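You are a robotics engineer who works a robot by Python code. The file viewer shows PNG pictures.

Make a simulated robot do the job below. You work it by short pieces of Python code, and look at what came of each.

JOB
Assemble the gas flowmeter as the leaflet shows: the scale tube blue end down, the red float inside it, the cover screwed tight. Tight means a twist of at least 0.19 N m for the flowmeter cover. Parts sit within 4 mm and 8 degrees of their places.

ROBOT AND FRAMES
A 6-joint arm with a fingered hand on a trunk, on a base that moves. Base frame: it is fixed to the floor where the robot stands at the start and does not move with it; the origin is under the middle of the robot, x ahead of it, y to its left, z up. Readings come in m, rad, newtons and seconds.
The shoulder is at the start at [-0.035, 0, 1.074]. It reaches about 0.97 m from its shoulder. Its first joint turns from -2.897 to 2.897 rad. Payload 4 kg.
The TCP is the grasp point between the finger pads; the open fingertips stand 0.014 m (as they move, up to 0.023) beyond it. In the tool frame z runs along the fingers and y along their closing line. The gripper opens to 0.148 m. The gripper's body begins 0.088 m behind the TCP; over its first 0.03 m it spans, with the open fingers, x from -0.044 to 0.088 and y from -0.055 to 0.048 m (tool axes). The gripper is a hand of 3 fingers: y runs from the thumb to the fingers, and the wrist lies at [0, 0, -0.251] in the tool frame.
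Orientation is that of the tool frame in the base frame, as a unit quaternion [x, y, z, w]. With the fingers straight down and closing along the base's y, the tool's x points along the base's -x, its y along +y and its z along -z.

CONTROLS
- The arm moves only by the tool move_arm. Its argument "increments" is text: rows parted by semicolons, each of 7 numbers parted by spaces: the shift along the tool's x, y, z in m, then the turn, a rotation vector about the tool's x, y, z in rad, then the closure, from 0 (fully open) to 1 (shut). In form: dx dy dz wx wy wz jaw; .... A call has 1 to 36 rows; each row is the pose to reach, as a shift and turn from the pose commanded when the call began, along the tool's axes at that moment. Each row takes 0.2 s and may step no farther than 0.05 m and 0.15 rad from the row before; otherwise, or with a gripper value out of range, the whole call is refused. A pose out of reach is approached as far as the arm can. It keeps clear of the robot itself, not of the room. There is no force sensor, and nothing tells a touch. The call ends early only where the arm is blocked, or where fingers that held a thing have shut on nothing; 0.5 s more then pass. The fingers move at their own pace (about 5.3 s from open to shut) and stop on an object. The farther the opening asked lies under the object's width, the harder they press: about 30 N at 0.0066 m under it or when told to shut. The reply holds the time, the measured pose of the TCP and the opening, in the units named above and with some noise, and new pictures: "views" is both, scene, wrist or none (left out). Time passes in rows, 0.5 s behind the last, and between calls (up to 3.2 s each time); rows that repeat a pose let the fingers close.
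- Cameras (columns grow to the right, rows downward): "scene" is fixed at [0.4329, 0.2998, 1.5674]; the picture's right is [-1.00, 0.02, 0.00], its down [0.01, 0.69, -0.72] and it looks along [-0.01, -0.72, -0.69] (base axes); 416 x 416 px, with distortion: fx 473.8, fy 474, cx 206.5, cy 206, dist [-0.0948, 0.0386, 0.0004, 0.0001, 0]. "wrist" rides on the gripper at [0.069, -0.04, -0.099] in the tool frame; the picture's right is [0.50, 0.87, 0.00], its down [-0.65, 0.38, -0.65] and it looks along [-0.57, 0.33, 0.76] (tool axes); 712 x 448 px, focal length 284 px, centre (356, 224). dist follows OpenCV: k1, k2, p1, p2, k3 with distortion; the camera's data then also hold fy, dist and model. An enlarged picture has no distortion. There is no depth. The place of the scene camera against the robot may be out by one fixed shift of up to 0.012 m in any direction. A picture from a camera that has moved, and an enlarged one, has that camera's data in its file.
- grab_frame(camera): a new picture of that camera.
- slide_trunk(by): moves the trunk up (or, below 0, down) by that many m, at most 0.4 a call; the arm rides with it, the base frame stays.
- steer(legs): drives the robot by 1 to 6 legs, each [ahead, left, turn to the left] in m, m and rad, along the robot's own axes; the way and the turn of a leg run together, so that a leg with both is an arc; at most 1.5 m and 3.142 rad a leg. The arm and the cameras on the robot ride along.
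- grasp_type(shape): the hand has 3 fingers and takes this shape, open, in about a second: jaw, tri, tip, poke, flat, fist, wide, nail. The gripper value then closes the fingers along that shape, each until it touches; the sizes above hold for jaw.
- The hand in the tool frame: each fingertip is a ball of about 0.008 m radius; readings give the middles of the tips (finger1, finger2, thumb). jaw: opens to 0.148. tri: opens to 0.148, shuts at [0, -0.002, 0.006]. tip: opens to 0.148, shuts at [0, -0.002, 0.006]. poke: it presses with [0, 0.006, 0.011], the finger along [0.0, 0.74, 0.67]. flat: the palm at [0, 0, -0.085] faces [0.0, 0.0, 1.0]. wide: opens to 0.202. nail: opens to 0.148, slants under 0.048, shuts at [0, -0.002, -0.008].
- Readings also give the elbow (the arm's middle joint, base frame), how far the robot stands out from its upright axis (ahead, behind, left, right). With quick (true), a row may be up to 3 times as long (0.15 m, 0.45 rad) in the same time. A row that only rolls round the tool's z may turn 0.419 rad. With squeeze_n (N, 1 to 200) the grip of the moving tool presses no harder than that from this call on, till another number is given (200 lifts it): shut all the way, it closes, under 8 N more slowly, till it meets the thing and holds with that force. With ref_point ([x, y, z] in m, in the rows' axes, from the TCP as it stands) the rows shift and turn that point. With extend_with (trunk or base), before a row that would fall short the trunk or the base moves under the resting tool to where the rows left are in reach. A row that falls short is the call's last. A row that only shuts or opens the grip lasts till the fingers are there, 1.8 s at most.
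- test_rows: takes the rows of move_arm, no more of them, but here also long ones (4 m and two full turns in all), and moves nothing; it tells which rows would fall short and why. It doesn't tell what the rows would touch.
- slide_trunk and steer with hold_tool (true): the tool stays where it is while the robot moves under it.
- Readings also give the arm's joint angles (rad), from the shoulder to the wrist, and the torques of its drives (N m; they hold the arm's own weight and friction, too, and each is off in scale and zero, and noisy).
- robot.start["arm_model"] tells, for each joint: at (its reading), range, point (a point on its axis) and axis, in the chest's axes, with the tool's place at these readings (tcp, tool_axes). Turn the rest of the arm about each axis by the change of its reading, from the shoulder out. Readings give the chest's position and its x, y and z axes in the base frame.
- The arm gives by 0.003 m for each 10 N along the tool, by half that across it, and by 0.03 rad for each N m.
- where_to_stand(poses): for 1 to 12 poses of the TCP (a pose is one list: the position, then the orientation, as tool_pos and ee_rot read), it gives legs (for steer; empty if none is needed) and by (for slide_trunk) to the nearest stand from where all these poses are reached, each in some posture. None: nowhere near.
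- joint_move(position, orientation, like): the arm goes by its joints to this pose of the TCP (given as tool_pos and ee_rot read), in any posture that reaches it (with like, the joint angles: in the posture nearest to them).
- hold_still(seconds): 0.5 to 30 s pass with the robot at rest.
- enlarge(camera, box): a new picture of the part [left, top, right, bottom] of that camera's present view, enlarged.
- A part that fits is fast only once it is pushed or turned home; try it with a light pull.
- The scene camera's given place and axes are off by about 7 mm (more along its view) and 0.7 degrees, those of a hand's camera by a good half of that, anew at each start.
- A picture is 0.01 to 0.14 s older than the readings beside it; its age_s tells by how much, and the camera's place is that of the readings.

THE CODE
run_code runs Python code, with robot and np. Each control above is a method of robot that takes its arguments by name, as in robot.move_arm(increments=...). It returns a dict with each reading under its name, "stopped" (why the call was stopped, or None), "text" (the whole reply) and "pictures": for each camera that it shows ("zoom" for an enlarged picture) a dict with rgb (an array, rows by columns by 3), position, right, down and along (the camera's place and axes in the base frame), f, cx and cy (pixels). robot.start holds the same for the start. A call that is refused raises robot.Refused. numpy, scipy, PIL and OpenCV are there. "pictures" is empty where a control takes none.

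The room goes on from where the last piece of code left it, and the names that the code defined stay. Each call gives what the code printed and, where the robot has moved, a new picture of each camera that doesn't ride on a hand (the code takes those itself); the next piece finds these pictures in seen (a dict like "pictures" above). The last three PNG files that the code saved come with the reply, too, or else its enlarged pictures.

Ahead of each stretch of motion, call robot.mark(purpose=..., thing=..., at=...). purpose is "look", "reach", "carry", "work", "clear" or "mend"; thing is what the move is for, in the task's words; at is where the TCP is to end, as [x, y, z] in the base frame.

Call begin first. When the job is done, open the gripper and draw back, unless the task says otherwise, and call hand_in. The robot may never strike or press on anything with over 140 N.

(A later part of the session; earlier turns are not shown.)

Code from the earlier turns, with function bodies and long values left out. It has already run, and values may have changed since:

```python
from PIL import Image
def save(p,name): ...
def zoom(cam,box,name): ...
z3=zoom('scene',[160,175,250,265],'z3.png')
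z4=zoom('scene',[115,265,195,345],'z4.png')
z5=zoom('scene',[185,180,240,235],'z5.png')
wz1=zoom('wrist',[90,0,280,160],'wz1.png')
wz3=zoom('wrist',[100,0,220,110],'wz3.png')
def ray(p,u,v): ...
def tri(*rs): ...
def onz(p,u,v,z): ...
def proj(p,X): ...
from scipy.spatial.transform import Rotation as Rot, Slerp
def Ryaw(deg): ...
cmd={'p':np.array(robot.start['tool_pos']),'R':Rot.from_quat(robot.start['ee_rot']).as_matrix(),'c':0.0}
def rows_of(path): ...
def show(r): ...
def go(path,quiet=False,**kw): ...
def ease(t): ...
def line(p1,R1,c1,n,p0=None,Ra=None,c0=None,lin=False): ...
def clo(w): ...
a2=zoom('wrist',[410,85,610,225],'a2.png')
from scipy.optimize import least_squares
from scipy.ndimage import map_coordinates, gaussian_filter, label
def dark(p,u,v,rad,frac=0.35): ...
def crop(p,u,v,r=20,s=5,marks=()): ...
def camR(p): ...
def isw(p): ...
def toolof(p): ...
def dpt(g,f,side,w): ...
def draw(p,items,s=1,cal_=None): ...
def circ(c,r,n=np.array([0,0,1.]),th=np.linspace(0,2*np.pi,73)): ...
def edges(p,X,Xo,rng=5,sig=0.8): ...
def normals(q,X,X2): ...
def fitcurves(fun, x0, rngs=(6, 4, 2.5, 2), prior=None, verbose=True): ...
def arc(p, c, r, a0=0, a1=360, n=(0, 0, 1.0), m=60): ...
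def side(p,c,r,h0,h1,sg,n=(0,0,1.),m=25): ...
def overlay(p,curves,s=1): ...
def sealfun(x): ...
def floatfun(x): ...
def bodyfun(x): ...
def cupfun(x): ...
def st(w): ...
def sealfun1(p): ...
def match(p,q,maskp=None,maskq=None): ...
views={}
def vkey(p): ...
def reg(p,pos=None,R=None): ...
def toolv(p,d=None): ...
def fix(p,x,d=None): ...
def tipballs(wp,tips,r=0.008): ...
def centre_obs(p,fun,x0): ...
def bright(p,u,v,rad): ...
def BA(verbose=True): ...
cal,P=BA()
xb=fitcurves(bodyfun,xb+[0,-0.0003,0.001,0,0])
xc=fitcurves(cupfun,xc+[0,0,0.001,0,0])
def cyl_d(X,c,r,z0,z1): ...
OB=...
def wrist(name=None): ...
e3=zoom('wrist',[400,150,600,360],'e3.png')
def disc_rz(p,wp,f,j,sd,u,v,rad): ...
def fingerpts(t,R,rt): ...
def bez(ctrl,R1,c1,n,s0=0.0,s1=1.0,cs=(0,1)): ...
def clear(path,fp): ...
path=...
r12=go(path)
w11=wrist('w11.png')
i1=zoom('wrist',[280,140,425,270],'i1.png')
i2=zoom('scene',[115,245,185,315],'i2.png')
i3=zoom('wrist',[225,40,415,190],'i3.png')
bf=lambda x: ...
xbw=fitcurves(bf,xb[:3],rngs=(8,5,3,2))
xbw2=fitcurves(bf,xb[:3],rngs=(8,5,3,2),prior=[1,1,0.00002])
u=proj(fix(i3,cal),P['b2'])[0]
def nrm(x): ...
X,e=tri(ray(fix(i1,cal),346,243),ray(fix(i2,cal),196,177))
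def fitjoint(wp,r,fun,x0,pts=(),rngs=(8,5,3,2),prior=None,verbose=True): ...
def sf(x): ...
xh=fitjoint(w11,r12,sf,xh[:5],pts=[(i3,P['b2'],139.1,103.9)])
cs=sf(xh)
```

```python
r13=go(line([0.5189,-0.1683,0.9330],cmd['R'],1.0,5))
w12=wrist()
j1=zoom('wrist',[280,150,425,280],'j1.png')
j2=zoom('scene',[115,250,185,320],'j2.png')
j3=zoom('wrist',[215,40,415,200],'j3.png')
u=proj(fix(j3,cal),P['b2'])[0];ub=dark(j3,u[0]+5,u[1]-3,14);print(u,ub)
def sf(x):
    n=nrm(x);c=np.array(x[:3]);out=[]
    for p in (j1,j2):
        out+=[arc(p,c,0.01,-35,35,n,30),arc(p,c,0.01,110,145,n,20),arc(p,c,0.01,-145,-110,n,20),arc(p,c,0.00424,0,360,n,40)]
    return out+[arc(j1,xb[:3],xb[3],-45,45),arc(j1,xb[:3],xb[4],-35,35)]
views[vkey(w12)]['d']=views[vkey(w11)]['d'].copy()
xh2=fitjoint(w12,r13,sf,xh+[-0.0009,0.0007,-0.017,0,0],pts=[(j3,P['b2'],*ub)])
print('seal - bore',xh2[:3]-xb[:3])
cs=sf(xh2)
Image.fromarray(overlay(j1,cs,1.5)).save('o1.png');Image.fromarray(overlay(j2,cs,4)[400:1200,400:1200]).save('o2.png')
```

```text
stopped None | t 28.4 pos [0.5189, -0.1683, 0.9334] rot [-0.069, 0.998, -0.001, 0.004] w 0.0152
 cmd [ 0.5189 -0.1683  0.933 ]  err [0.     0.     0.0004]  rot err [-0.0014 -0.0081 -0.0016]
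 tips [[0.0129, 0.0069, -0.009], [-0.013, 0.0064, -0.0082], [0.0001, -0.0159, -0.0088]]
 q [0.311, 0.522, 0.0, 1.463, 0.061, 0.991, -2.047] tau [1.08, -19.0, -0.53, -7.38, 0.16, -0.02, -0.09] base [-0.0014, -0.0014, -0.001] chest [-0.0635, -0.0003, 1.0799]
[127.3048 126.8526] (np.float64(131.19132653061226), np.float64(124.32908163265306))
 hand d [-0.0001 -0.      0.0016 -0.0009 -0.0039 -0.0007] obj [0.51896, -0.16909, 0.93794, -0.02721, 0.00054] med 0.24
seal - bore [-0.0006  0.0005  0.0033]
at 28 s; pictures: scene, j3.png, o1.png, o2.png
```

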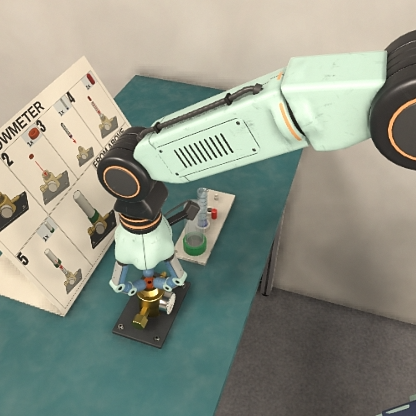

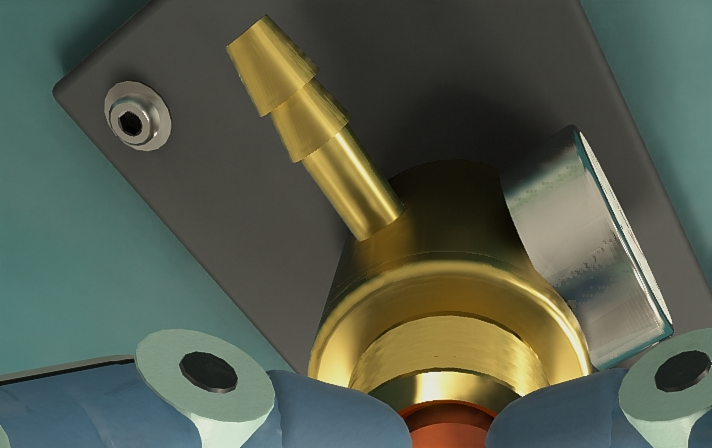

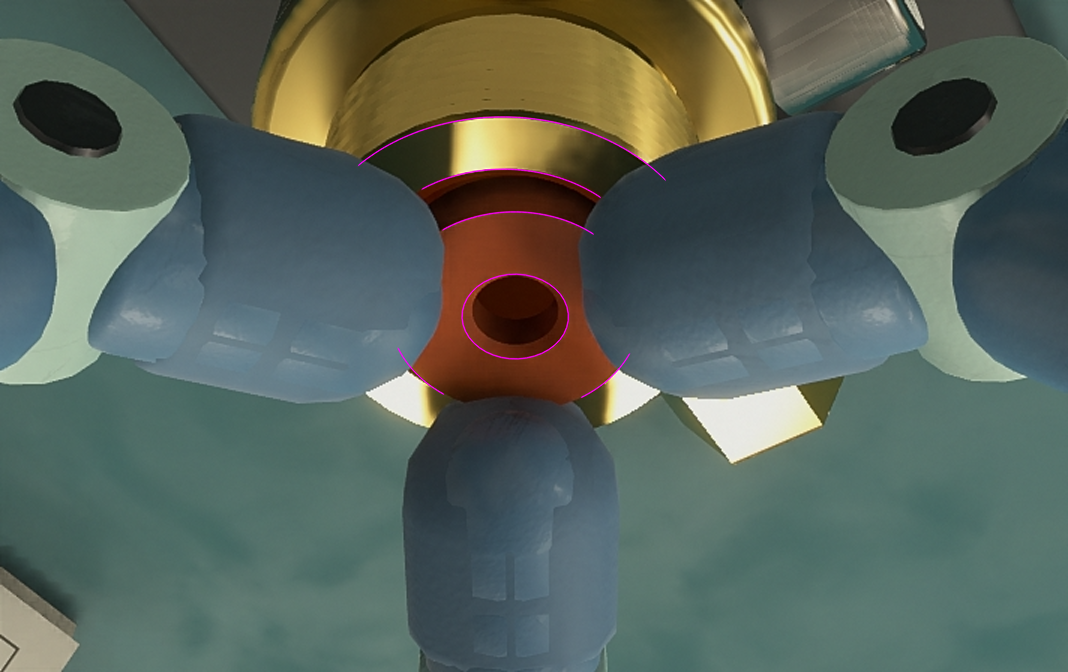

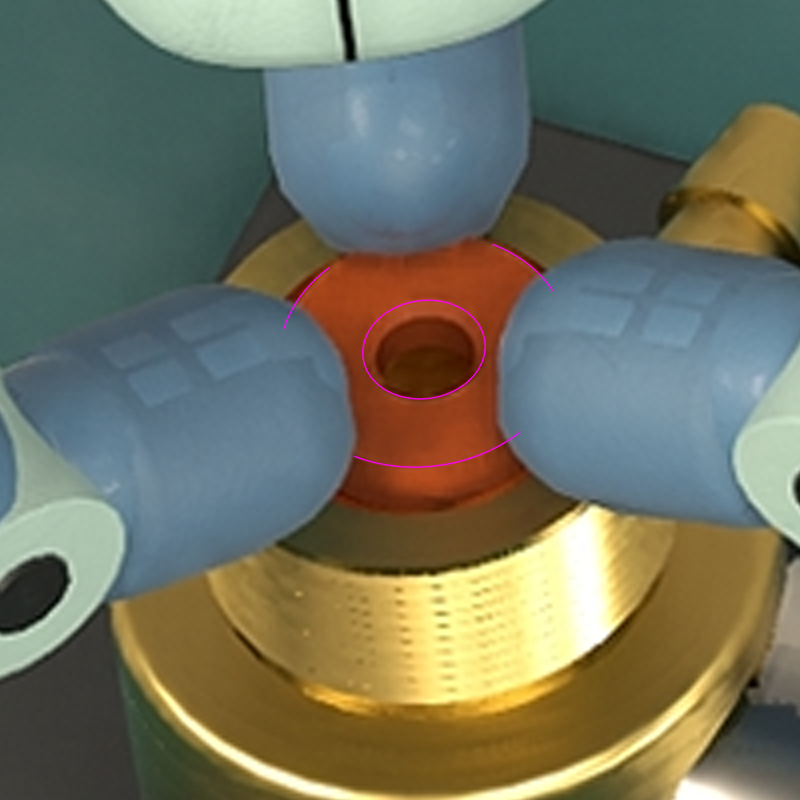

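```python
p=np.array([0.5193,-0.1687,0.9325])
r14=go([(p,cmd['R'],1.0)],quiet=True)
robot.mark(purpose='clear',thing='seal ring',at=[0.5193,-0.1687,0.950])
r15=go([(p,cmd['R'],clo(0.028))]+line(p+[0,0,0.018],cmd['R'],clo(0.040),4,c0=clo(0.028)))
w13=wrist()
k1=zoom('wrist',[280,130,425,260],'k1.png')
k2=zoom('scene',[115,250,185,320],'k2.png')
```

```text
stopped None | t 31.1 pos [0.519, -0.1705, 0.9521] rot [-0.069, 0.998, -0.002, 0.004] w 0.0389
 cmd [ 0.5193 -0.1687  0.9505]  err [-0.0003 -0.0018  0.0016]  rot err [-0.0034 -0.0083 -0.0016]
 tips [[0.0238, 0.0141, -0.0077], [-0.0242, 0.0144, -0.0092], [-0.0003, -0.0282, -0.0082]]
 q [0.312, 0.503, 0.0, 1.442, 0.061, 1.028, -2.049] tau [1.17, -18.67, -0.57, -7.98, 0.17, 0.14, -0.1] base [-0.0014, -0.0014, -0.001] chest [-0.0635, -0.0003, 1.0799]
at 31 s; pictures: scene, k1.png, k2.png
```

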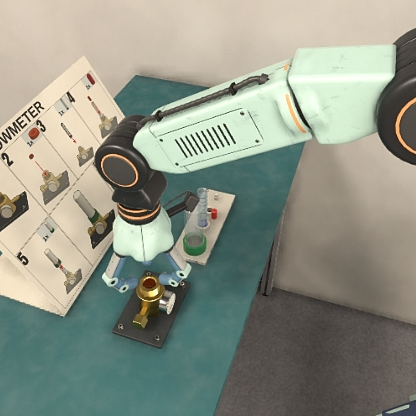

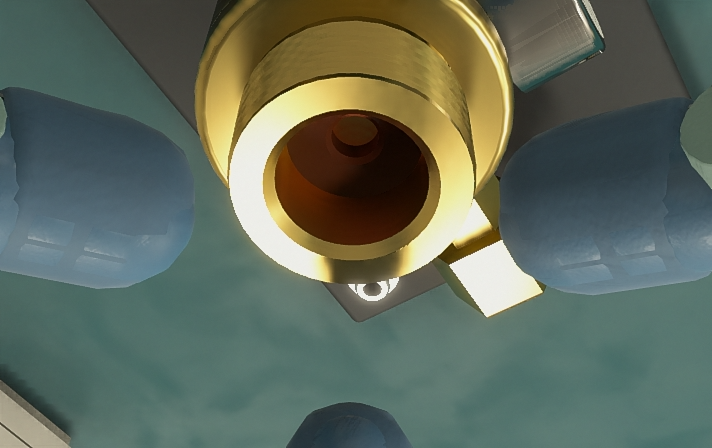

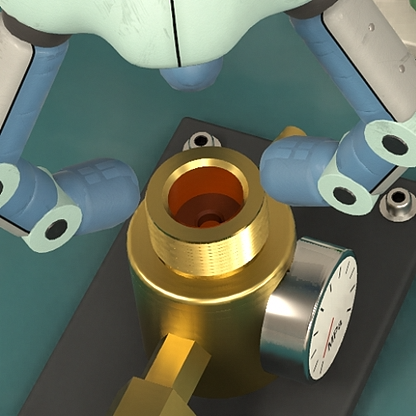

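```python
fitjoint(w13,r15,lambda x:[arc(k1,xb[:3],xb[3]),arc(k1,xb[:3],xb[4])],[])
it=[('circ',[xb[0],xb[1],0.9217],0.01),('circ',[xb[0],xb[1],0.9217],0.00424)]
kk=dict(k1);kk['rgb']=(255*(k1['rgb']/255.)**0.55).astype(np.uint8)
Image.fromarray(np.hstack([draw(kk,it,3)[250:850,750:1350],draw(k2,it,5)[700:1300,730:1330]])).save('o1.png')
l1=zoom('scene',[172,180,242,250],'l1.png');l2=zoom('scene',[158,192,228,262],'l2.png')
# tube: socket, rings and top
X,e=tri(ray(fix(z5,cal),132,333),ray(fix(e3,cal),297,100),ray(fix(a2,cal),124,148));print(X,e)
xso=fitcurves(lambda x:[arc(p,x[:3],x[3],-100,100) for p in (z5,e3,a2,wz3)],[*X,0.015])
def tf(x): # top centre, radius, lean
    n=np.array([x[4],x[5],1.]);out=[]
    for p in (z5,l1): out+=[arc(p,x[:3],x[3],90,270,n),side(p,x[:3],x[3],-0.085,-0.002,1,n),side(p,x[:3],x[3],-0.085,-0.002,-1,n)]
    for p in (e3,wz3): out+=[side(p,x[:3],x[3],-0.085,-0.04,1,n),side(p,x[:3],x[3],-0.085,-0.04,-1,n)]
    return out
o,d=ray(fix(z5,cal),129,82);z=o[2]+d[2]*(xso[1]-o[1])/d[1];print(z)
xt=fitcurves(tf,[xso[0],xso[1],z,0.01,0,0],prior=[1,1,1,1,0.002,0.002])
Image.fromarray(np.hstack([overlay(z5,tf(xt),2)[:,:500],overlay(e3,tf(xt),2)[:832,400:1000]])).save('o2.png')
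X,e=tri(ray(fix(z3,cal),154,143),ray(fix(wz1,cal),403,393));print('cover top',X,e)
X2,e=tri(ray(fix(z3,cal),160,304),ray(fix(wz1,cal),475,316),ray(fix(a2,cal),342,176));print('ring top',X2,e)
def cf(x):
    out=[]
    for p in (z3,l2,wz1,a2):
        out+=[arc(p,[x[0],x[1],x[2]],x[3],100,260),side(p,x[:3],x[3],-0.08,-0.004,1),side(p,x[:3],x[3],-0.08,-0.004,-1),arc(p,[x[0],x[1],x[4]],x[5]),arc(p,[x[0],x[1],x[6]],x[5],-80,80)]
    return out
xv=fitcurves(cf,[X2[0],X2[1],X[2],0.018,X2[2],0.0225,0.868])
Image.fromarray(np.hstack([overlay(l2,cf(xv),2),overlay(a2,cf(xv),2)[:832,400:]])).save('o3.png')
```

```text
hand d [ 0.0002 -0.0008  0.001  -0.0018 -0.0051 -0.0015] obj [] med 0.24
[ 0.4305 -0.355   0.8785] [np.float64(0.0004655516543297583), np.float64(0.0008284849063881045), np.float64(0.00039014126980156227)]
  fit [0.43077, -0.35514, 0.88012, 0.01501] med 0.26 n 239
0.9685732128076419
  fit [0.43083, -0.3563, 0.96738, 0.00987, 0.00011, -0.01841] med 0.32 n 322
cover top [ 0.4465 -0.305   0.9771] [np.float64(0.0006419948481112622), np.float64(0.000641994848111332)]
ring top [ 0.4458 -0.3036  0.887 ] [np.float64(0.0007043951391620513), np.float64(0.0012176219391529454), np.float64(0.0008435815722997456)]
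  fit [0.44633, -0.3037, 0.97797, 0.0184, 0.88822, 0.0225, 0.86831] med 0.27 n 854
at 31 s; pictures: l2.png, o2.png, o3.png
```

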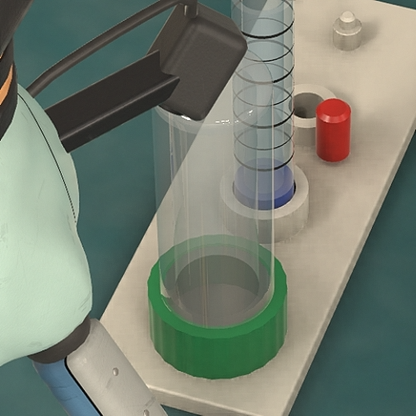

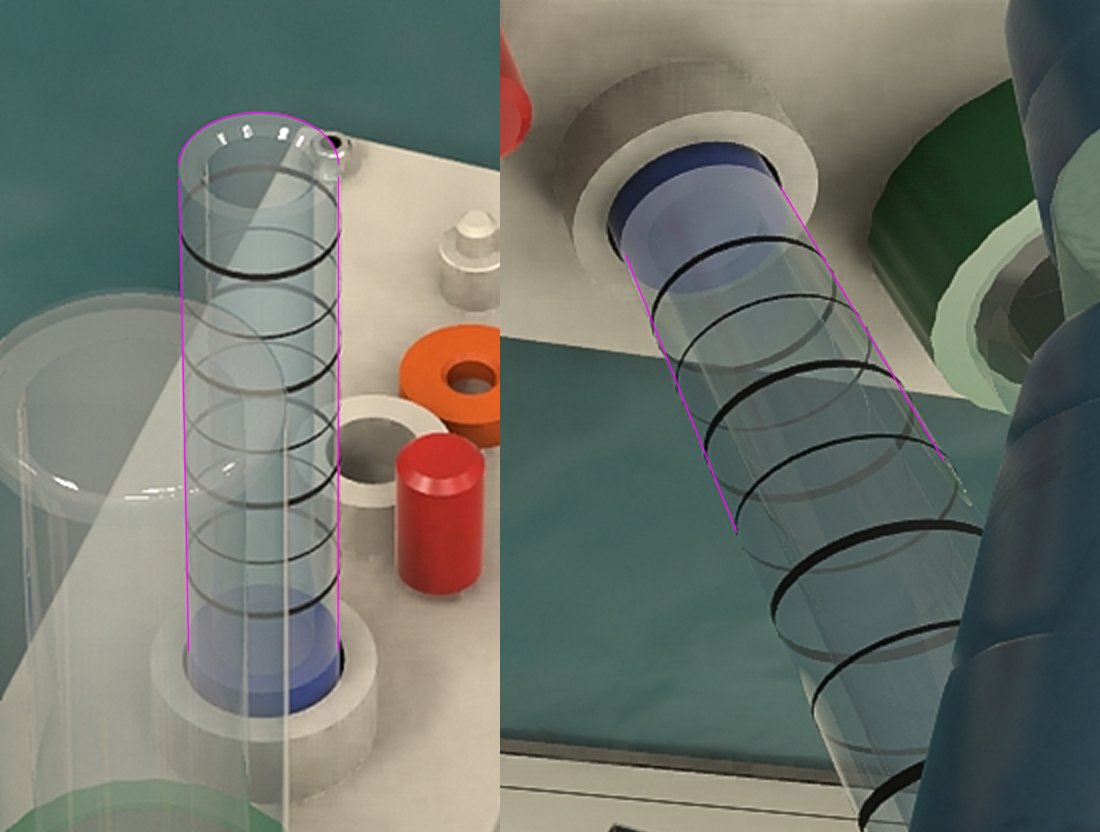

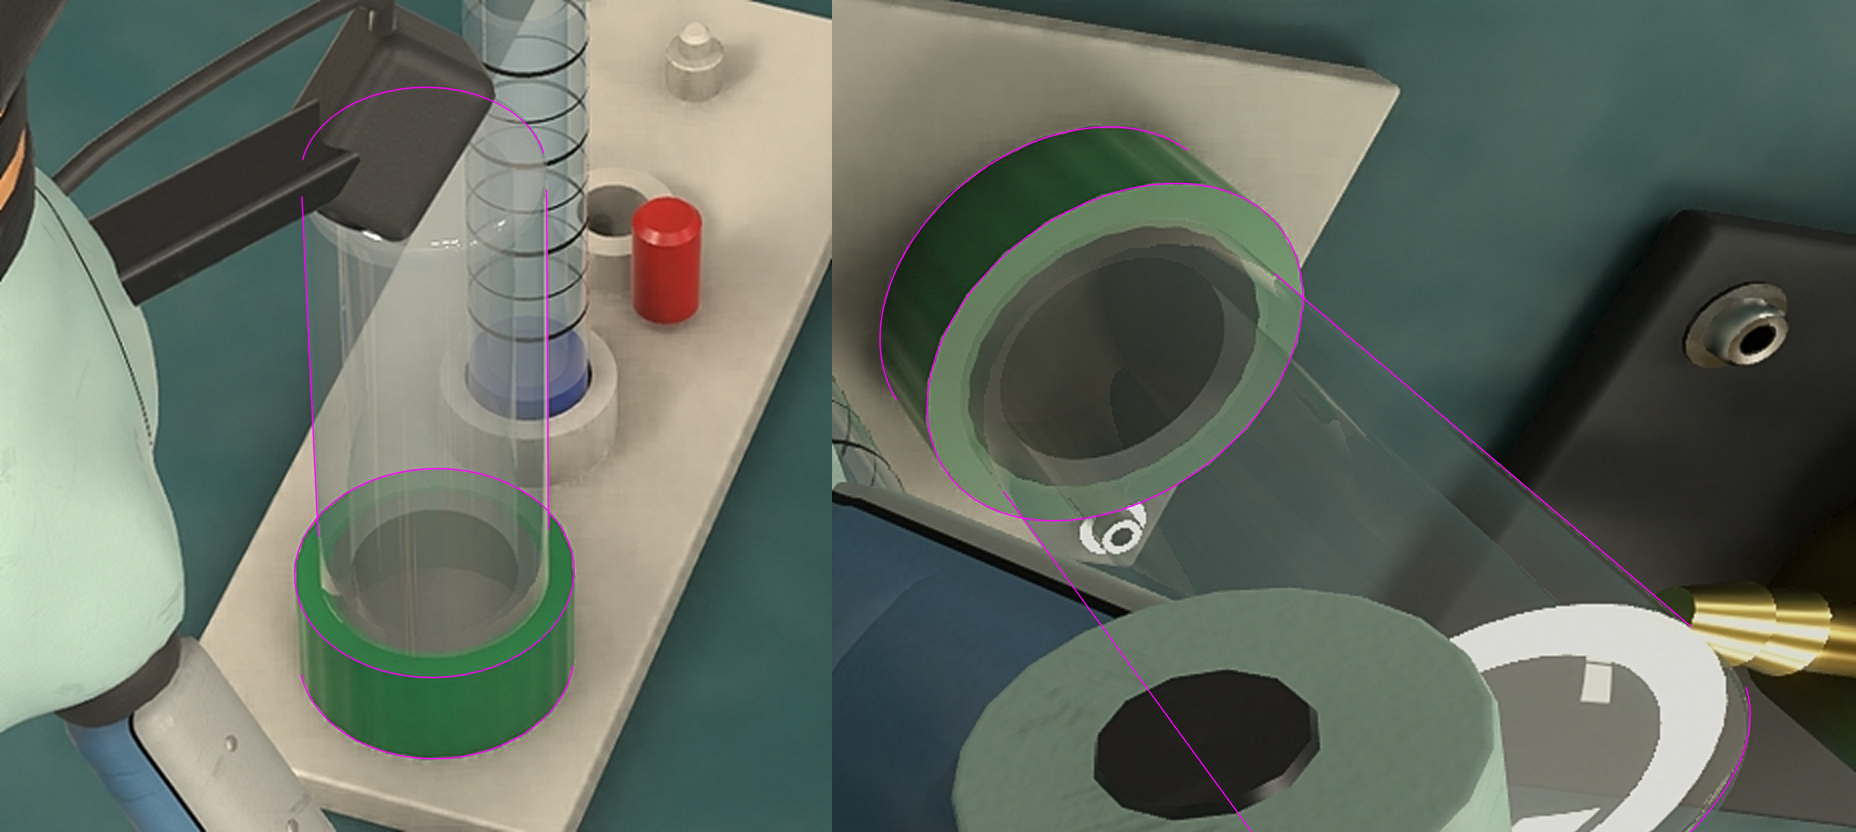

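View /workdir/runs/start0/o1.png

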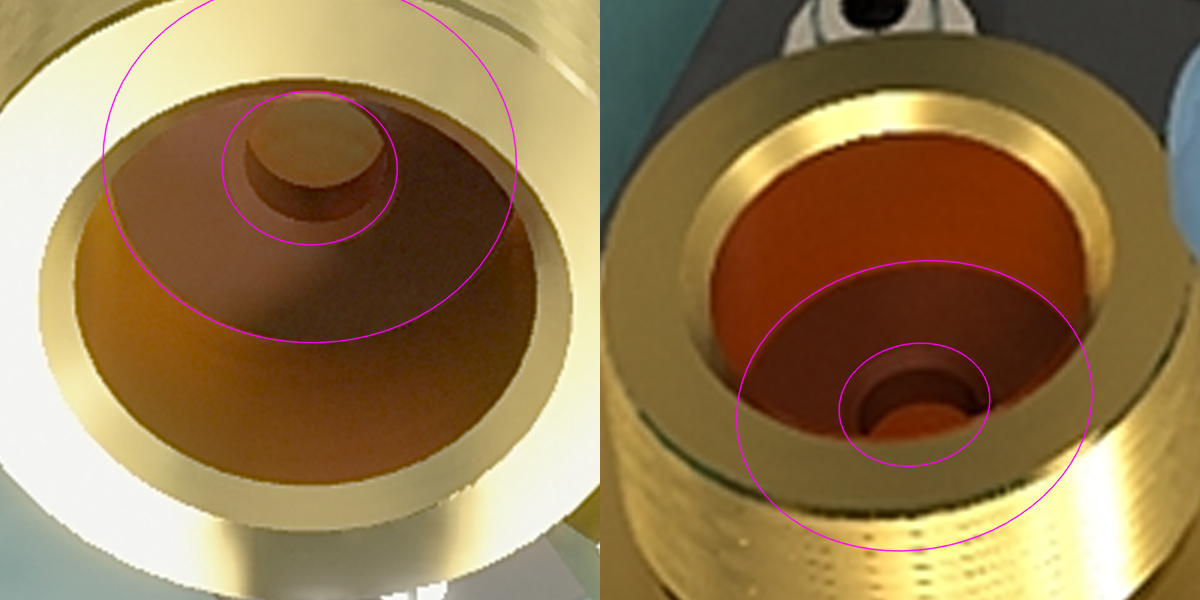

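```python
OB['tube']=((0.4308,-0.3555),0.010,0.868,0.968);OB['cover']=((0.4463,-0.3037),0.0185,0.868,0.978)
path=bez([[0.519,-0.169,1.02],[0.50,-0.21,1.03],[0.4308,-0.3555,1.03],[0.4308,-0.3555,1.03],[0.4308,-0.3555,1.0],[0.4306,-0.3553,0.938]],Ryaw(-12),clo(0.036),16,0.1,0.7)
clear(path,lambda p,R,c:fingerpts(p,R,0.026))
print(np.array([p for p,_,_ in path]))
print(robot.test_rows(increments=rows_of(path))['text'])
```

```text
{'cup': 60.5, 'float': 48.9, 'peg': 73.4, 'pin': 70.4, 'tube': 6.8, 'cover': 16.7, 'body': 18.0}
[[ 0.5193 -0.1688  0.954 ]
 [ 0.5189 -0.1695  0.9638]
 [ 0.5171 -0.1732  0.9785]
 [ 0.5123 -0.1835  0.9946]
 [ 0.5039 -0.2013  1.0072]
 [ 0.4933 -0.2237  1.0156]
 [ 0.4815 -0.2486  1.0208]
 [ 0.4692 -0.2747  1.0235]
 [ 0.4568 -0.3008  1.0236]
 [ 0.4449 -0.3259  1.0199]
 [ 0.435  -0.3465  1.008 ]
 [ 0.4313 -0.3542  0.9865]
 [ 0.4307 -0.3553  0.9666]
 [ 0.4306 -0.3553  0.9513]
 [ 0.4306 -0.3553  0.9415]
 [ 0.4306 -0.3553  0.938 ]]
every row is in reach
fingertips at the last pose, as now bent (base frame): [[0.41, -0.337, 0.947], [0.457, -0.347, 0.947], [0.425, -0.383, 0.947]]
at 31 s; pictures: scene
```

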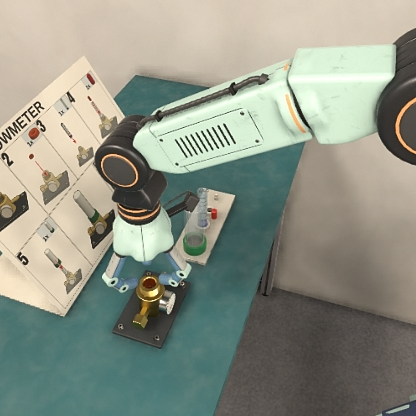

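```python
robot.mark(purpose='reach',thing='scale tube',at=[0.4306,-0.3553,0.938])
r16=go(path)
w14=wrist('w14.png')
m1=zoom('wrist',[240,70,470,300],'m1.png')
m2=zoom('scene',[168,170,238,240],'m2.png')
```

```text
stopped None | t 34.7 pos [0.4315, -0.3549, 0.9386] rot [0.102, 0.995, 0.001, 0.002] w 0.0367
 cmd [ 0.4306 -0.3553  0.938 ]  err [0.0009 0.0004 0.0006]  rot err [ 0.0016 -0.0042  0.0051]
 tips [[0.0217, 0.0131, -0.0079], [-0.023, 0.0121, -0.0078], [-0.0006, -0.026, -0.008]]
 q [0.682, 0.567, 0.0, 1.417, 0.129, 1.026, -2.108] tau [2.31, -19.72, -0.53, -7.29, 0.15, 0.04, -0.1] base [-0.0014, -0.0014, -0.001] chest [-0.0635, -0.0003, 1.0799]
at 35 s; pictures: scene, w14.png, m1.png, m2.png
```

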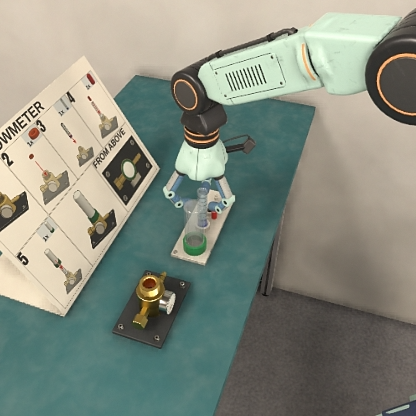

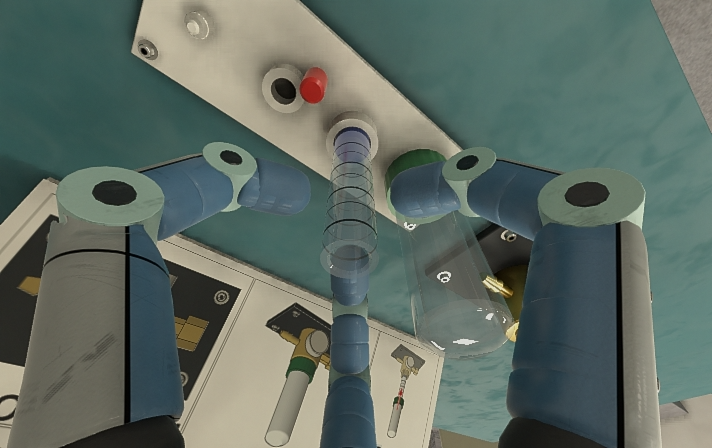

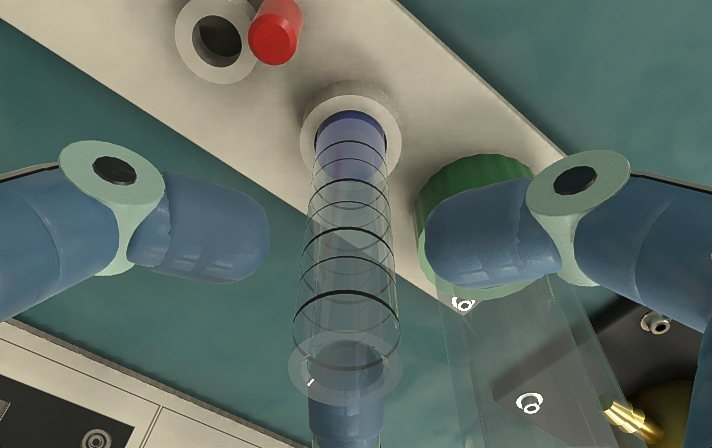

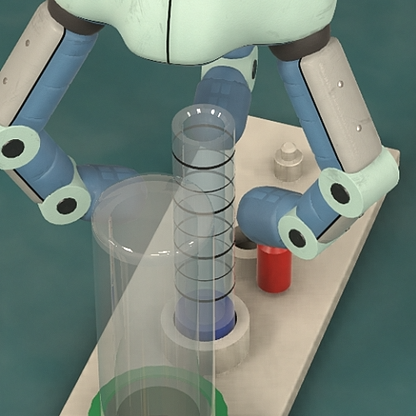

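```python
_edges=edges
_cache={}
def blurred(p):
    if id(p) not in _cache: _cache[id(p)]=(p,[gaussian_filter(p['rgb'][...,c].astype(float),0.8) for c in range(3)])
    return _cache[id(p)][1]
def edges2(p,f,t,n,rng):
    if not getattr(f,'dark',False): return _edges(p,f(t),n,rng)
    uv=proj(fix(p,cal),f(t));im=sum(blurred(p))/3
    s=np.arange(-rng,rng+0.01,0.125);pp=uv[:,None,:]+n[:,None,:]*s[None,:,None]
    v=gaussian_filter(map_coordinates(im,[pp[...,1]-0.5,pp[...,0]-0.5],order=1,mode='nearest'),(0,6),mode='nearest');k=v.argmin(1);H,W=im.shape
    ok=(k>0)&(k<len(s)-1)&(np.minimum(v[:,0],v[:,-1])-v.min(1)>1.5)&(uv[:,0]>rng)&(uv[:,0]<W-rng)&(uv[:,1]>rng)&(uv[:,1]<H-rng)
    return pp[np.arange(len(k)),k],ok
def darc(*a,**k):
    c=arc(*a,**k);c[1].dark=True;return c
def fitjoint(wp,r,fun,x0,pts=(),rngs=(8,5,3,2.5),prior=None,verbose=True):
    v=views[vkey(wp)]
    rot=Rot.from_matrix(toolof(wp)[1]@v['R'].T).as_rotvec()
    d0=np.r_[0,0,0,rot*0.5];x=np.r_[v['d'],x0]
    for rng in rngs:
        v['d']=x[:6].copy();data=[]
        for p,f,t in fun(x[6:]):
            q=fix(p,cal);n=normals(q,f(t),f(t+1e-4));e,ok=edges2(p,f,t,n,rng);data.append((n,e,ok))
        def res(y):
            v['d']=y[:6].copy();Q={}
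            def F(p):
                if id(p) not in Q: Q[id(p)]=fix(p,cal)
                return Q[id(p)]
            rr=np.concatenate([np.zeros(0)]+[((proj(F(p),f(t))-e)*n).sum(1)[ok] for (p,f,t),(n,e,ok) in zip(fun(y[6:]),data)])
            sc=max(0.6,rng/5);rr=np.sign(rr)*sc*np.sqrt(np.log1p((rr/sc)**2))
            o=[rr,(y[:6]-d0)/[0.002,0.002,0.002,0.003,0.003,0.003]]
            o+=[(proj(F(p),X)[0]-[u,w])/0.6 for p,X,u,w in pts]
            if prior is not None: o.append((y[6:]-np.array(x0))/np.array(prior))
            return np.concatenate(o)
        s=least_squares(res,x,x_scale=0.001,max_nfev=30);x=s.x
    v['d']=x[:6].copy()
    if verbose: print(' hand d',x[:6],'obj',np.round(x[6:],5).tolist(),'med',np.round(np.median(abs(s.fun)),2),'n',len(s.fun))
    return x[6:]
pts=[(w14,P['screw far'],*dark(w14,144,50,4)),(m1,P['screw near'],464,306),(m1,P['b2'],532,407),(m1,P['b1'],*dark(m1,660,327,6)),(w14,P['L2'],*bright(w14,222,297,11)[1:])]
fitjoint(w14,r16,lambda x:[arc(m1,xso[:3],xso[3],-100,100),arc(m1,xc[:3],xc[4])],[],pts=pts)
q=fix(m1,cal);d=q['position']-xso[:3];d[2]=0;d/=np.linalg.norm(d)
hs=np.linspace(0.01,0.1,901);vv=proj(q,np.array([xso[0],xso[1],0.868])+d*0.01+np.outer(hs,[0,0,1]))[:,1]
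print([round(float(np.interp(v,vv,hs)),4) for v in (141,160,180,203,228,258,292)])
def tubef(x,ps,rings=range(7),H=None):
    n=nrm(x);c=np.array(x[:3]);h0,dh,rr=TH if H is None else H;out=[]
    for p in ps:
        out+=[darc(p,c+n*(h0+dh*k),rr,-100,100,n,30) for k in rings]
    return out
xt=fitjoint(w14,r16,lambda x:tubef([x[0],x[1],0.868,x[2],x[3]],(m1,m2,z5),H=x[4:7])+[arc(m1,xso[:3],xso[3],-100,100),arc(m1,xc[:3],xc[4])],[xso[0],xso[1],0,0,0.03,0.01,0.01],pts=pts)
TH=xt[4:7];xtb=np.array([xt[0],xt[1],0.868,xt[2],xt[3]])
cs=tubef(xtb,(m1,m2))+[arc(p,xtb[:3]+nrm(xtb)*0.1,r_) for p in (m1,m2) for r_ in (0.01,0.008)]
Image.fromarray(np.hstack([overlay(m1,cs,3)[200:1248,750:1350],overlay(m2,cs,3)[200:,350:900]])).save('o1.png')
m3=zoom('wrist',[300,220,390,300],'m3.png')
```

```text
hand d [ 0.0006  0.0001 -0.      0.004  -0.0048  0.0027] obj [] med 0.01 n 136
[0.0303, 0.0408, 0.0506, 0.0607, 0.0703, 0.0805, 0.0904]
 hand d [ 0.0006  0.0001 -0.0001  0.0037 -0.0051  0.0027] obj [0.43069, -0.35514, 0.001, -0.00263, 0.03036, 0.00999, 0.01] med 0.24 n 617
at 35 s; pictures: o1.png, m3.png
```

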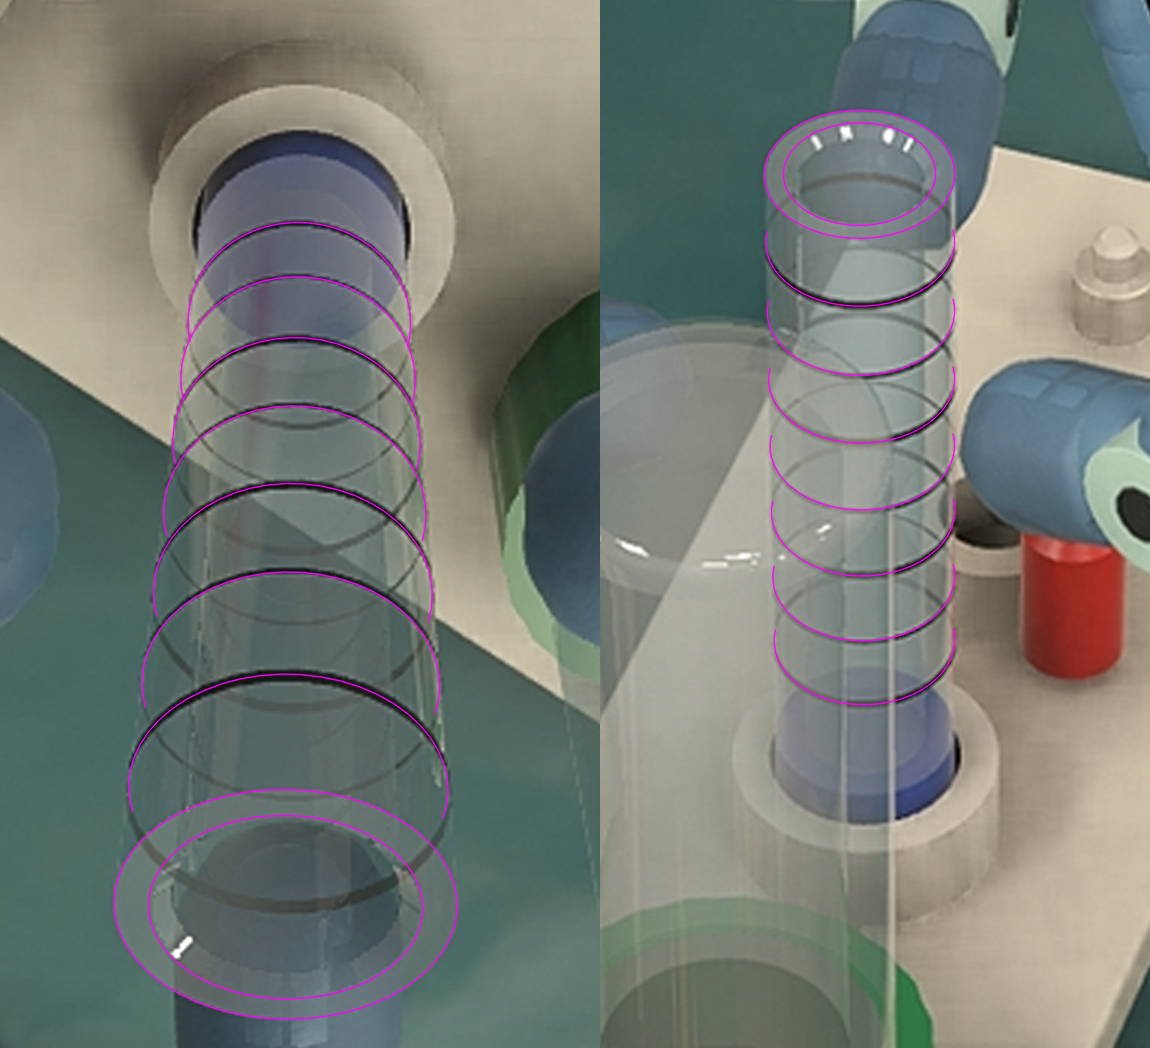

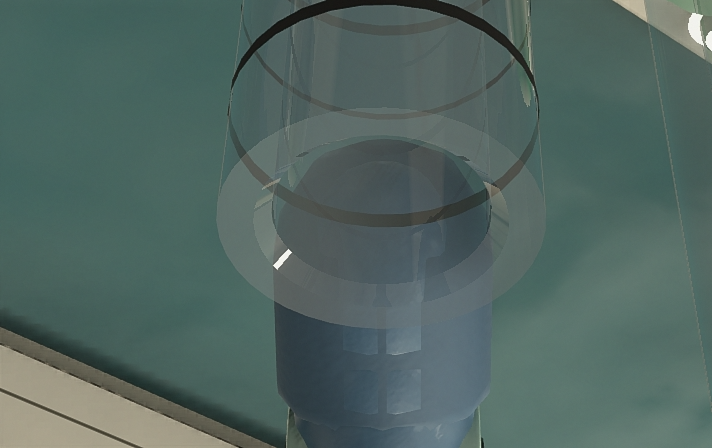

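```python
r17=go([(np.array([0.4302,-0.3552,0.938]),cmd['R'],clo(0.030)),(np.array([0.4302,-0.3552,0.938]),cmd['R'],1.0)],squeeze_n=8)
w15=wrist()
n1=zoom('wrist',[240,70,470,300],'n1.png')
n2=zoom('scene',[168,170,238,240],'n2.png')
views[vkey(w15)]['d']=views[vkey(w14)]['d'].copy()
xt2=fitjoint(w15,r17,lambda x:tubef(x,(n1,n2))+[arc(n1,xso[:3],xso[3],-100,100),arc(n1,xc[:3],xc[4])],xtb)
```

```text
stopped None | t 36.6 pos [0.4308, -0.3543, 0.9389] rot [0.102, 0.995, 0.001, 0.002] w 0.0171
 cmd [ 0.4302 -0.3552  0.938 ]  err [0.0006 0.0009 0.0009]  rot err [ 0.0016 -0.0042  0.0051]
 tips [[0.0138, 0.0074, -0.0091], [-0.0131, 0.0073, -0.0093], [0.0003, -0.0163, -0.0091]]
 q [0.682, 0.565, 0.0, 1.421, 0.129, 1.025, -2.108] tau [2.28, -19.34, -0.58, -7.53, 0.18, 0.06, -0.1] base [-0.0014, -0.0014, -0.001] chest [-0.0635, -0.0003, 1.0799]
 hand d [ 0.0001  0.0002 -0.0004  0.0003 -0.0026  0.0028] obj [0.43138, -0.3551, 0.86928, -0.01806, -0.01081] med 0.23 n 397
at 37 s; pictures: scene, n1.png, n2.png
```

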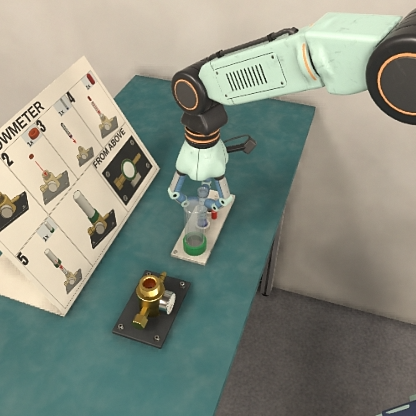

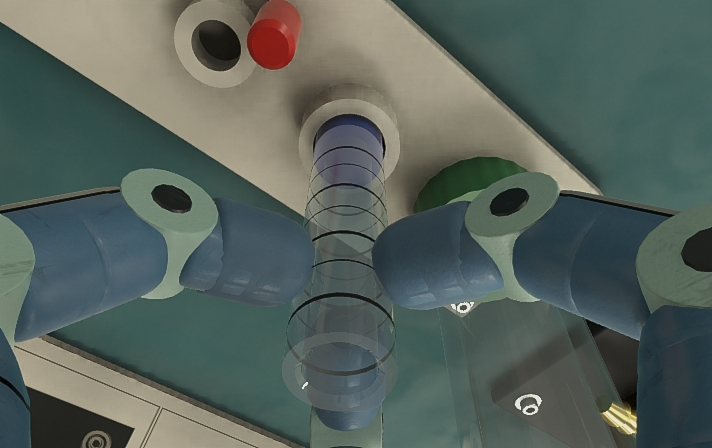

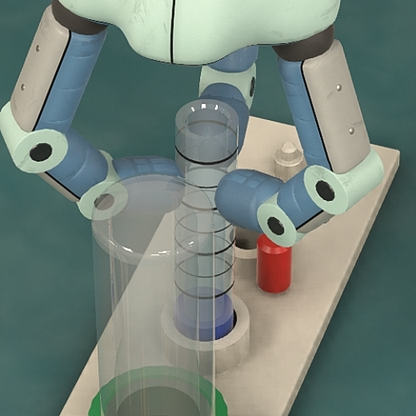

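```python
def intool(wp,c,n):
    t,R=toolv(wp);return R.T@(np.array(c)-t),R.T@n
def upright(ct,nt,yaw,target):
    R=Ryaw(yaw);n=R@nt;ax=np.cross(n,[0,0,1.]);R=Rot.from_rotvec(ax/np.linalg.norm(ax)*np.arcsin(np.linalg.norm(ax))).as_matrix()@R
    return np.array(target)-R@ct,R
ct,nt=intool(w15,xt2[:3],nrm(xt2));print(ct,nt)
pT,RT=upright(ct,nt,2,[xb[0]-0.0003,xb[1]+0.0003,xb[2]+0.006]);print(pT)
p0=cmd['p']
path=bez([p0+[0,0,0.06],p0+[0,0,0.10],[0.50,-0.37,1.04],[0.53,-0.29,1.04],pT+[0,0,0.04],pT+[0,0,0.03],pT],RT,1.0,20,0.3,0.85)
clear(path,lambda p,R,c:fingerpts(p,R,0.016))
clear(path,lambda p,R,c:{'t':p+(ct+np.outer(np.linspace(0.008,0.1,20),nt))@R.T})
print(np.array([p for p,_,_ in path]))
print(robot.test_rows(increments=rows_of(path))['text'])
```

```text
[-0.0009  0.0001  0.0683] [ 0.0129 -0.0135 -0.9998]
[ 0.5191 -0.1684  1.009 ]
{'cup': 64.3, 'float': 52.3, 'peg': 80.0, 'pin': 77.4, 'tube': -3.5, 'cover': 16.5, 'body': 72.7}
{'cup': 24.9, 'float': 21.6, 'peg': 75.6, 'pin': 77.7, 'tube': -18.9, 'cover': 14.7, 'body': 4.7}
[[ 0.4302 -0.3552  0.9402]
 [ 0.4302 -0.3552  0.9466]
 [ 0.4304 -0.3552  0.9568]
 [ 0.4314 -0.3553  0.9701]
 [ 0.4343 -0.3553  0.9859]
 [ 0.4416 -0.3541  1.0028]
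 [ 0.4543 -0.3492  1.0176]
 [ 0.4697 -0.338   1.0278]
 [ 0.4839 -0.3216  1.0339]
 [ 0.4954 -0.3019  1.0374]
 [ 0.5041 -0.2806  1.0394]
 [ 0.5105 -0.259   1.0404]
 [ 0.5148 -0.2377  1.0404]
 [ 0.5176 -0.2176  1.0396]
 [ 0.519  -0.1993  1.0377]
 [ 0.5195 -0.1837  1.0339]
 [ 0.5194 -0.1725  1.0269]
 [ 0.5192 -0.1688  1.0176]
 [ 0.5191 -0.1684  1.0112]
 [ 0.5191 -0.1684  1.009 ]]
every row is in reach
fingertips at the last pose, as now bent (base frame): [[0.506, -0.162, 1.019], [0.532, -0.161, 1.019], [0.519, -0.185, 1.019]]
at 37 s; pictures: scene
```

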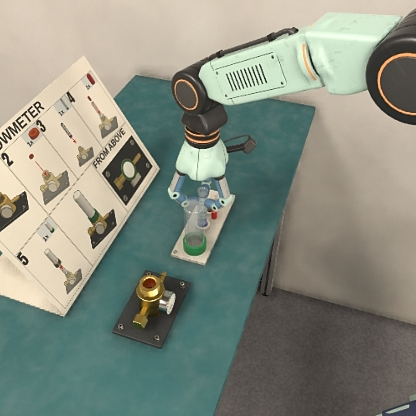

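```python
path=bez([p0+[0,0,0.06],p0+[0,0,0.10],[0.51,-0.385,1.04],[0.535,-0.29,1.04],pT+[0,0,0.04],pT+[0,0,0.03],pT],RT,1.0,20,0.3,0.85)
clear(path,lambda p,R,c:{'t':p+(ct+np.outer(np.linspace(0.008,0.1,20),nt))@R.T})
robot.mark(purpose='carry',thing='scale tube',at=[0.5191,-0.1684,0.989])
r18=go(path)
w16=wrist()
o1=zoom('wrist',[250,30,450,290],'oo1.png')
o2=zoom('scene',[110,230,180,300],'oo2.png')
o3=zoom('wrist',[295,85,410,165],'oo3.png')
```

```text
{'cup': 24.9, 'float': 21.6, 'peg': 75.6, 'pin': 77.7, 'tube': -18.9, 'cover': 20.0, 'body': 4.7}
stopped None | t 41.1 pos [0.5198, -0.1687, 1.0105] rot [-0.016, 1.0, -0.007, -0.005] w 0.0167
 cmd [ 0.5191 -0.1684  1.009 ]  err [ 0.0007 -0.0003  0.0015]  rot err [-0.0003 -0.0027 -0.0029]
 tips [[0.0138, 0.0074, -0.0091], [-0.0131, 0.0073, -0.0093], [0.0003, -0.0172, -0.009]]
 q [0.309, 0.45, 0.0, 1.354, 0.037, 1.178, -1.923] tau [1.06, -18.95, -0.55, -7.75, 0.09, 0.01, -0.08] base [-0.0014, -0.0014, -0.001] chest [-0.0635, -0.0003, 1.0799]
at 41 s; pictures: scene, oo1.png, oo2.png, oo3.png
```

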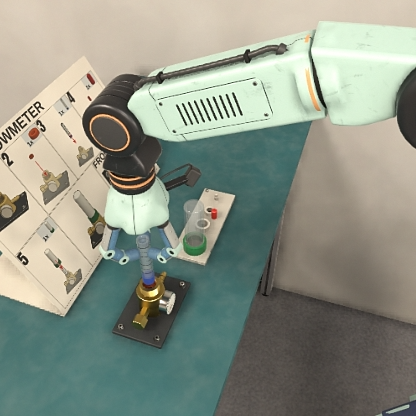

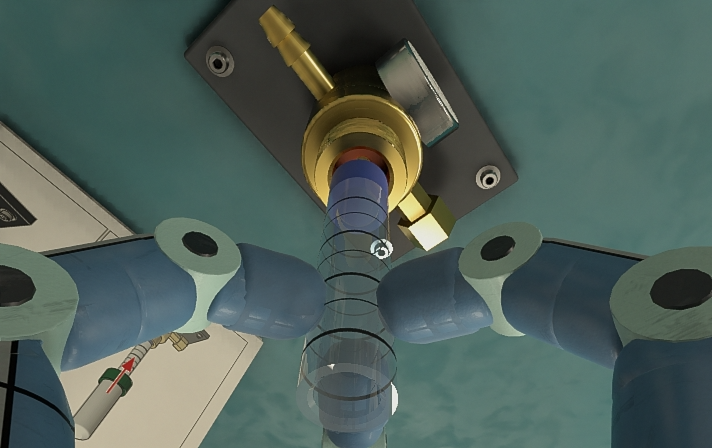

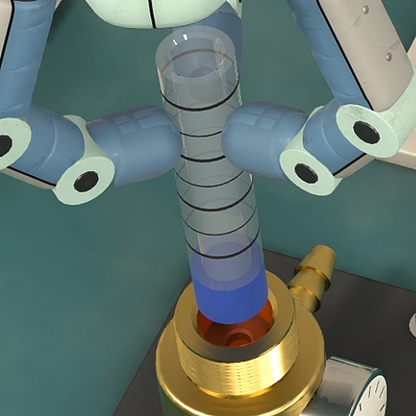

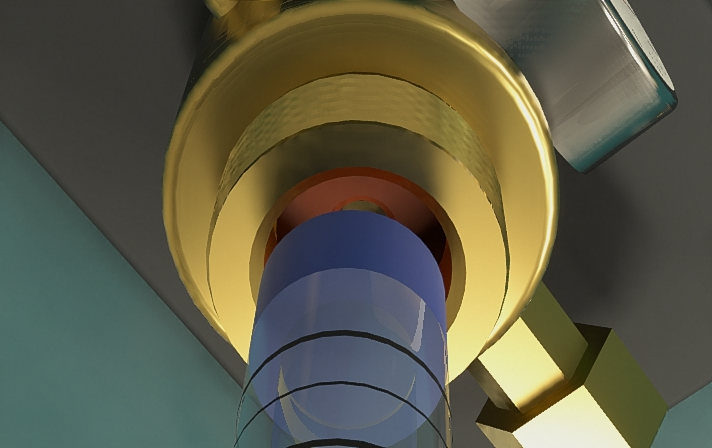

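```python
pts=[(o1,P['b2'],*dark(o1,218,63,7)),(o1,P['b3'],*dark(o1,489,180,6)),(o1,P['b4'],381,252)]
fitjoint(w16,r18,lambda x:[arc(o3,xb[:3],xb[3],-110,110),arc(o3,xb[:3],xb[4],-100,100)],[],pts=pts)
t,R=toolv(w16);c=t+R@ct;n=R@nt
fn=lambda x:tubef(x,(o1,o2))+tubef(x,(o3,),(0,1))+[arc(o3,xb[:3],xb[3],-110,110),arc(o3,xb[:3],xb[4],-100,100)]+[arc(p,np.array(x[:3])+nrm(x)*x[5],0.0099,-70,70,nrm(x)) for p in (o2,o3)]
xt3=fitjoint(w16,r18,fn,[*c,n[0],n[1],0],pts=pts,rngs=(10,6,4,3,2.5))
print('tube bottom - bore',xt3[:3]-xb[:3],'lean',xt3[3:5]);print(intool(w16,xt3[:3],nrm(xt3)))
cs=fn(xt3)
Image.fromarray(np.hstack([overlay(o1,cs,2)[:832,500:950],overlay(o2,cs,2)[:,250:700],overlay(o3,cs,2)[:832,400:1050]])).save('o1.png')
```

```text
hand d [-0.0004 -0.0012  0.0001  0.0028 -0.0101 -0.001 ] obj [] med 0.73 n 101
 hand d [ 0.0009 -0.0003 -0.0001 -0.0019 -0.0038 -0.0021] obj [0.51962, -0.17003, 0.9408, 0.00739, -0.0014, 0.00093] med 0.26 n 548
tube bottom - bore [ 0.0001 -0.0005  0.0061] lean [ 0.0074 -0.0014]
(array([-0.0001, -0.0002,  0.0682]), array([ 0.0019, -0.0171, -0.9999]))
at 41 s; pictures: o1.png
```

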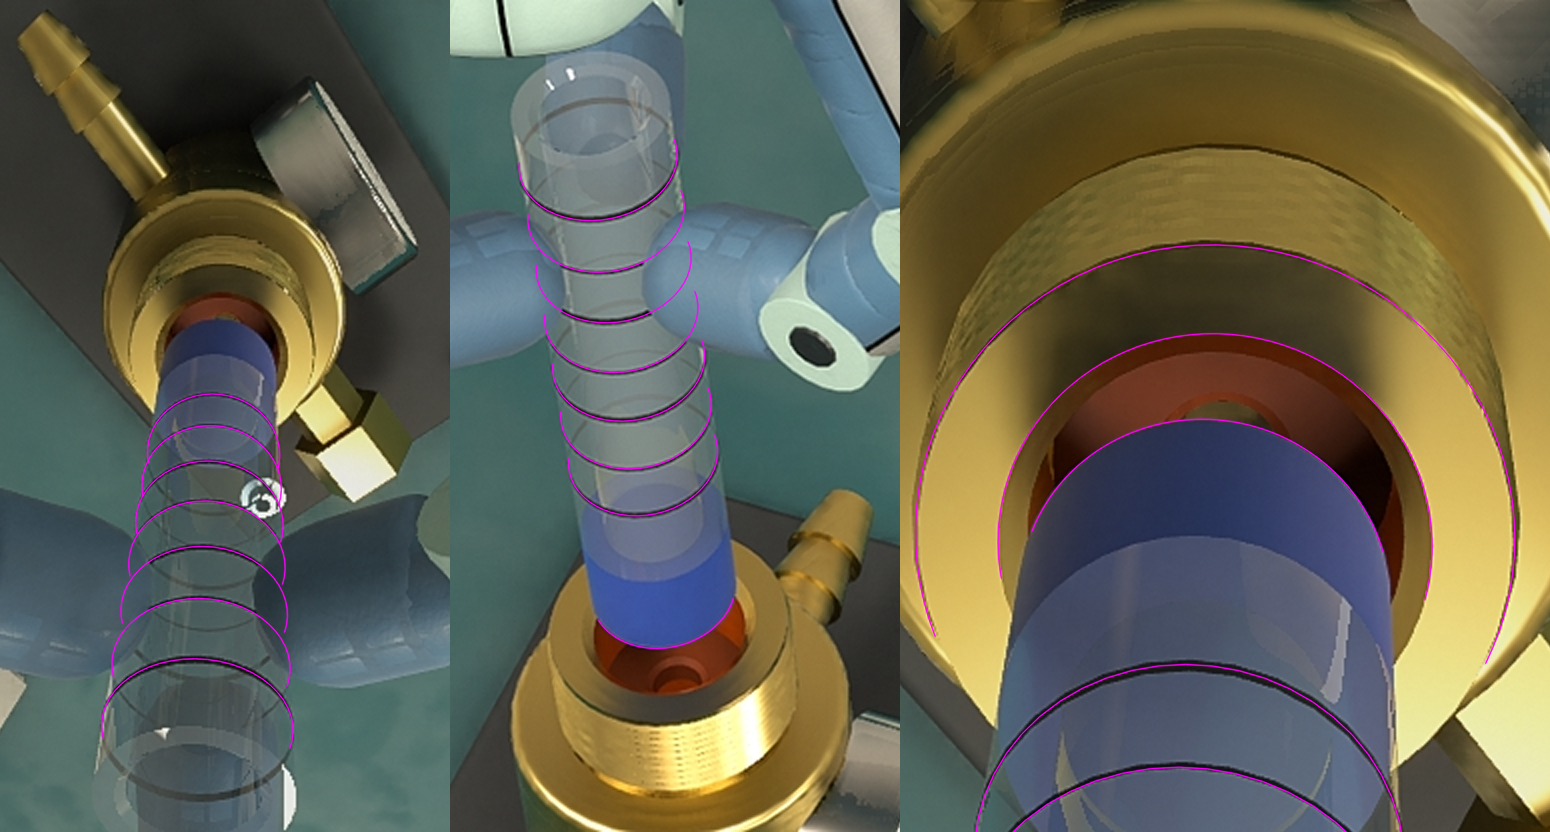

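```python
R1=Rot.from_rotvec([0,-0.006,0]).as_matrix()@cmd['R']
p1=cmd['p']+[-0.0003,0.0004,-0.0207]
path=line(p1,R1,1.0,7)
path=[(np.r_[p1[:2],p[2]] if i>=1 else p,R1 if i>=1 else R,c) for i,(p,R,c) in enumerate(path)]
r19=go(path)
w17=wrist()
q1=zoom('wrist',[250,30,450,290],'q1.png')
q2=zoom('scene',[110,235,180,305],'q2.png')
views[vkey(w17)]['d']=views[vkey(w16)]['d'].copy()
def scr(p,k,rad=7):
    u=proj(fix(p,cal),P[k])[0];return (p,P[k],*dark(p,*u,rad))
pts=[scr(q1,'b2')]
fn=lambda x:tubef(x,(q1,q2))+[arc(q1,xb[:3],xb[3],-110,110),arc(q1,xb[:3],xb[4],-80,80)]
xt4=fitjoint(w17,r19,fn,[xb[0],xb[1],0.9217,0,0],pts=pts,rngs=(8,5,3,2.5))
print('tube bottom - bore',xt4[:3]-xb[:3],'lean',xt4[3:5])
```

```text
stopped None | t 42.6 pos [0.5195, -0.1679, 0.9906] rot [-0.016, 1.0, -0.007, -0.004] w 0.017
 cmd [ 0.5188 -0.168   0.9883]  err [0.0007 0.0001 0.0023]  rot err [-0.0002  0.0013 -0.0029]
 tips [[0.0138, 0.0074, -0.0091], [-0.0131, 0.0073, -0.0093], [0.0003, -0.0172, -0.009]]
 q [0.307, 0.466, 0.0, 1.388, 0.037, 1.129, -1.923] tau [1.03, -17.75, -0.4, -7.49, 0.14, 0.0, -0.08] base [-0.0014, -0.0014, -0.001] chest [-0.0636, -0.0003, 1.0799]
 hand d [ 0.0003 -0.0008  0.0018 -0.0017  0.0012 -0.0025] obj [0.51886, -0.16973, 0.92155, 0.0062, -0.00358] med 0.24 n 388
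tube bottom - bore [-0.0007 -0.0002 -0.0131] lean [ 0.0062 -0.0036]
at 43 s; pictures: scene, q1.png, q2.png
```

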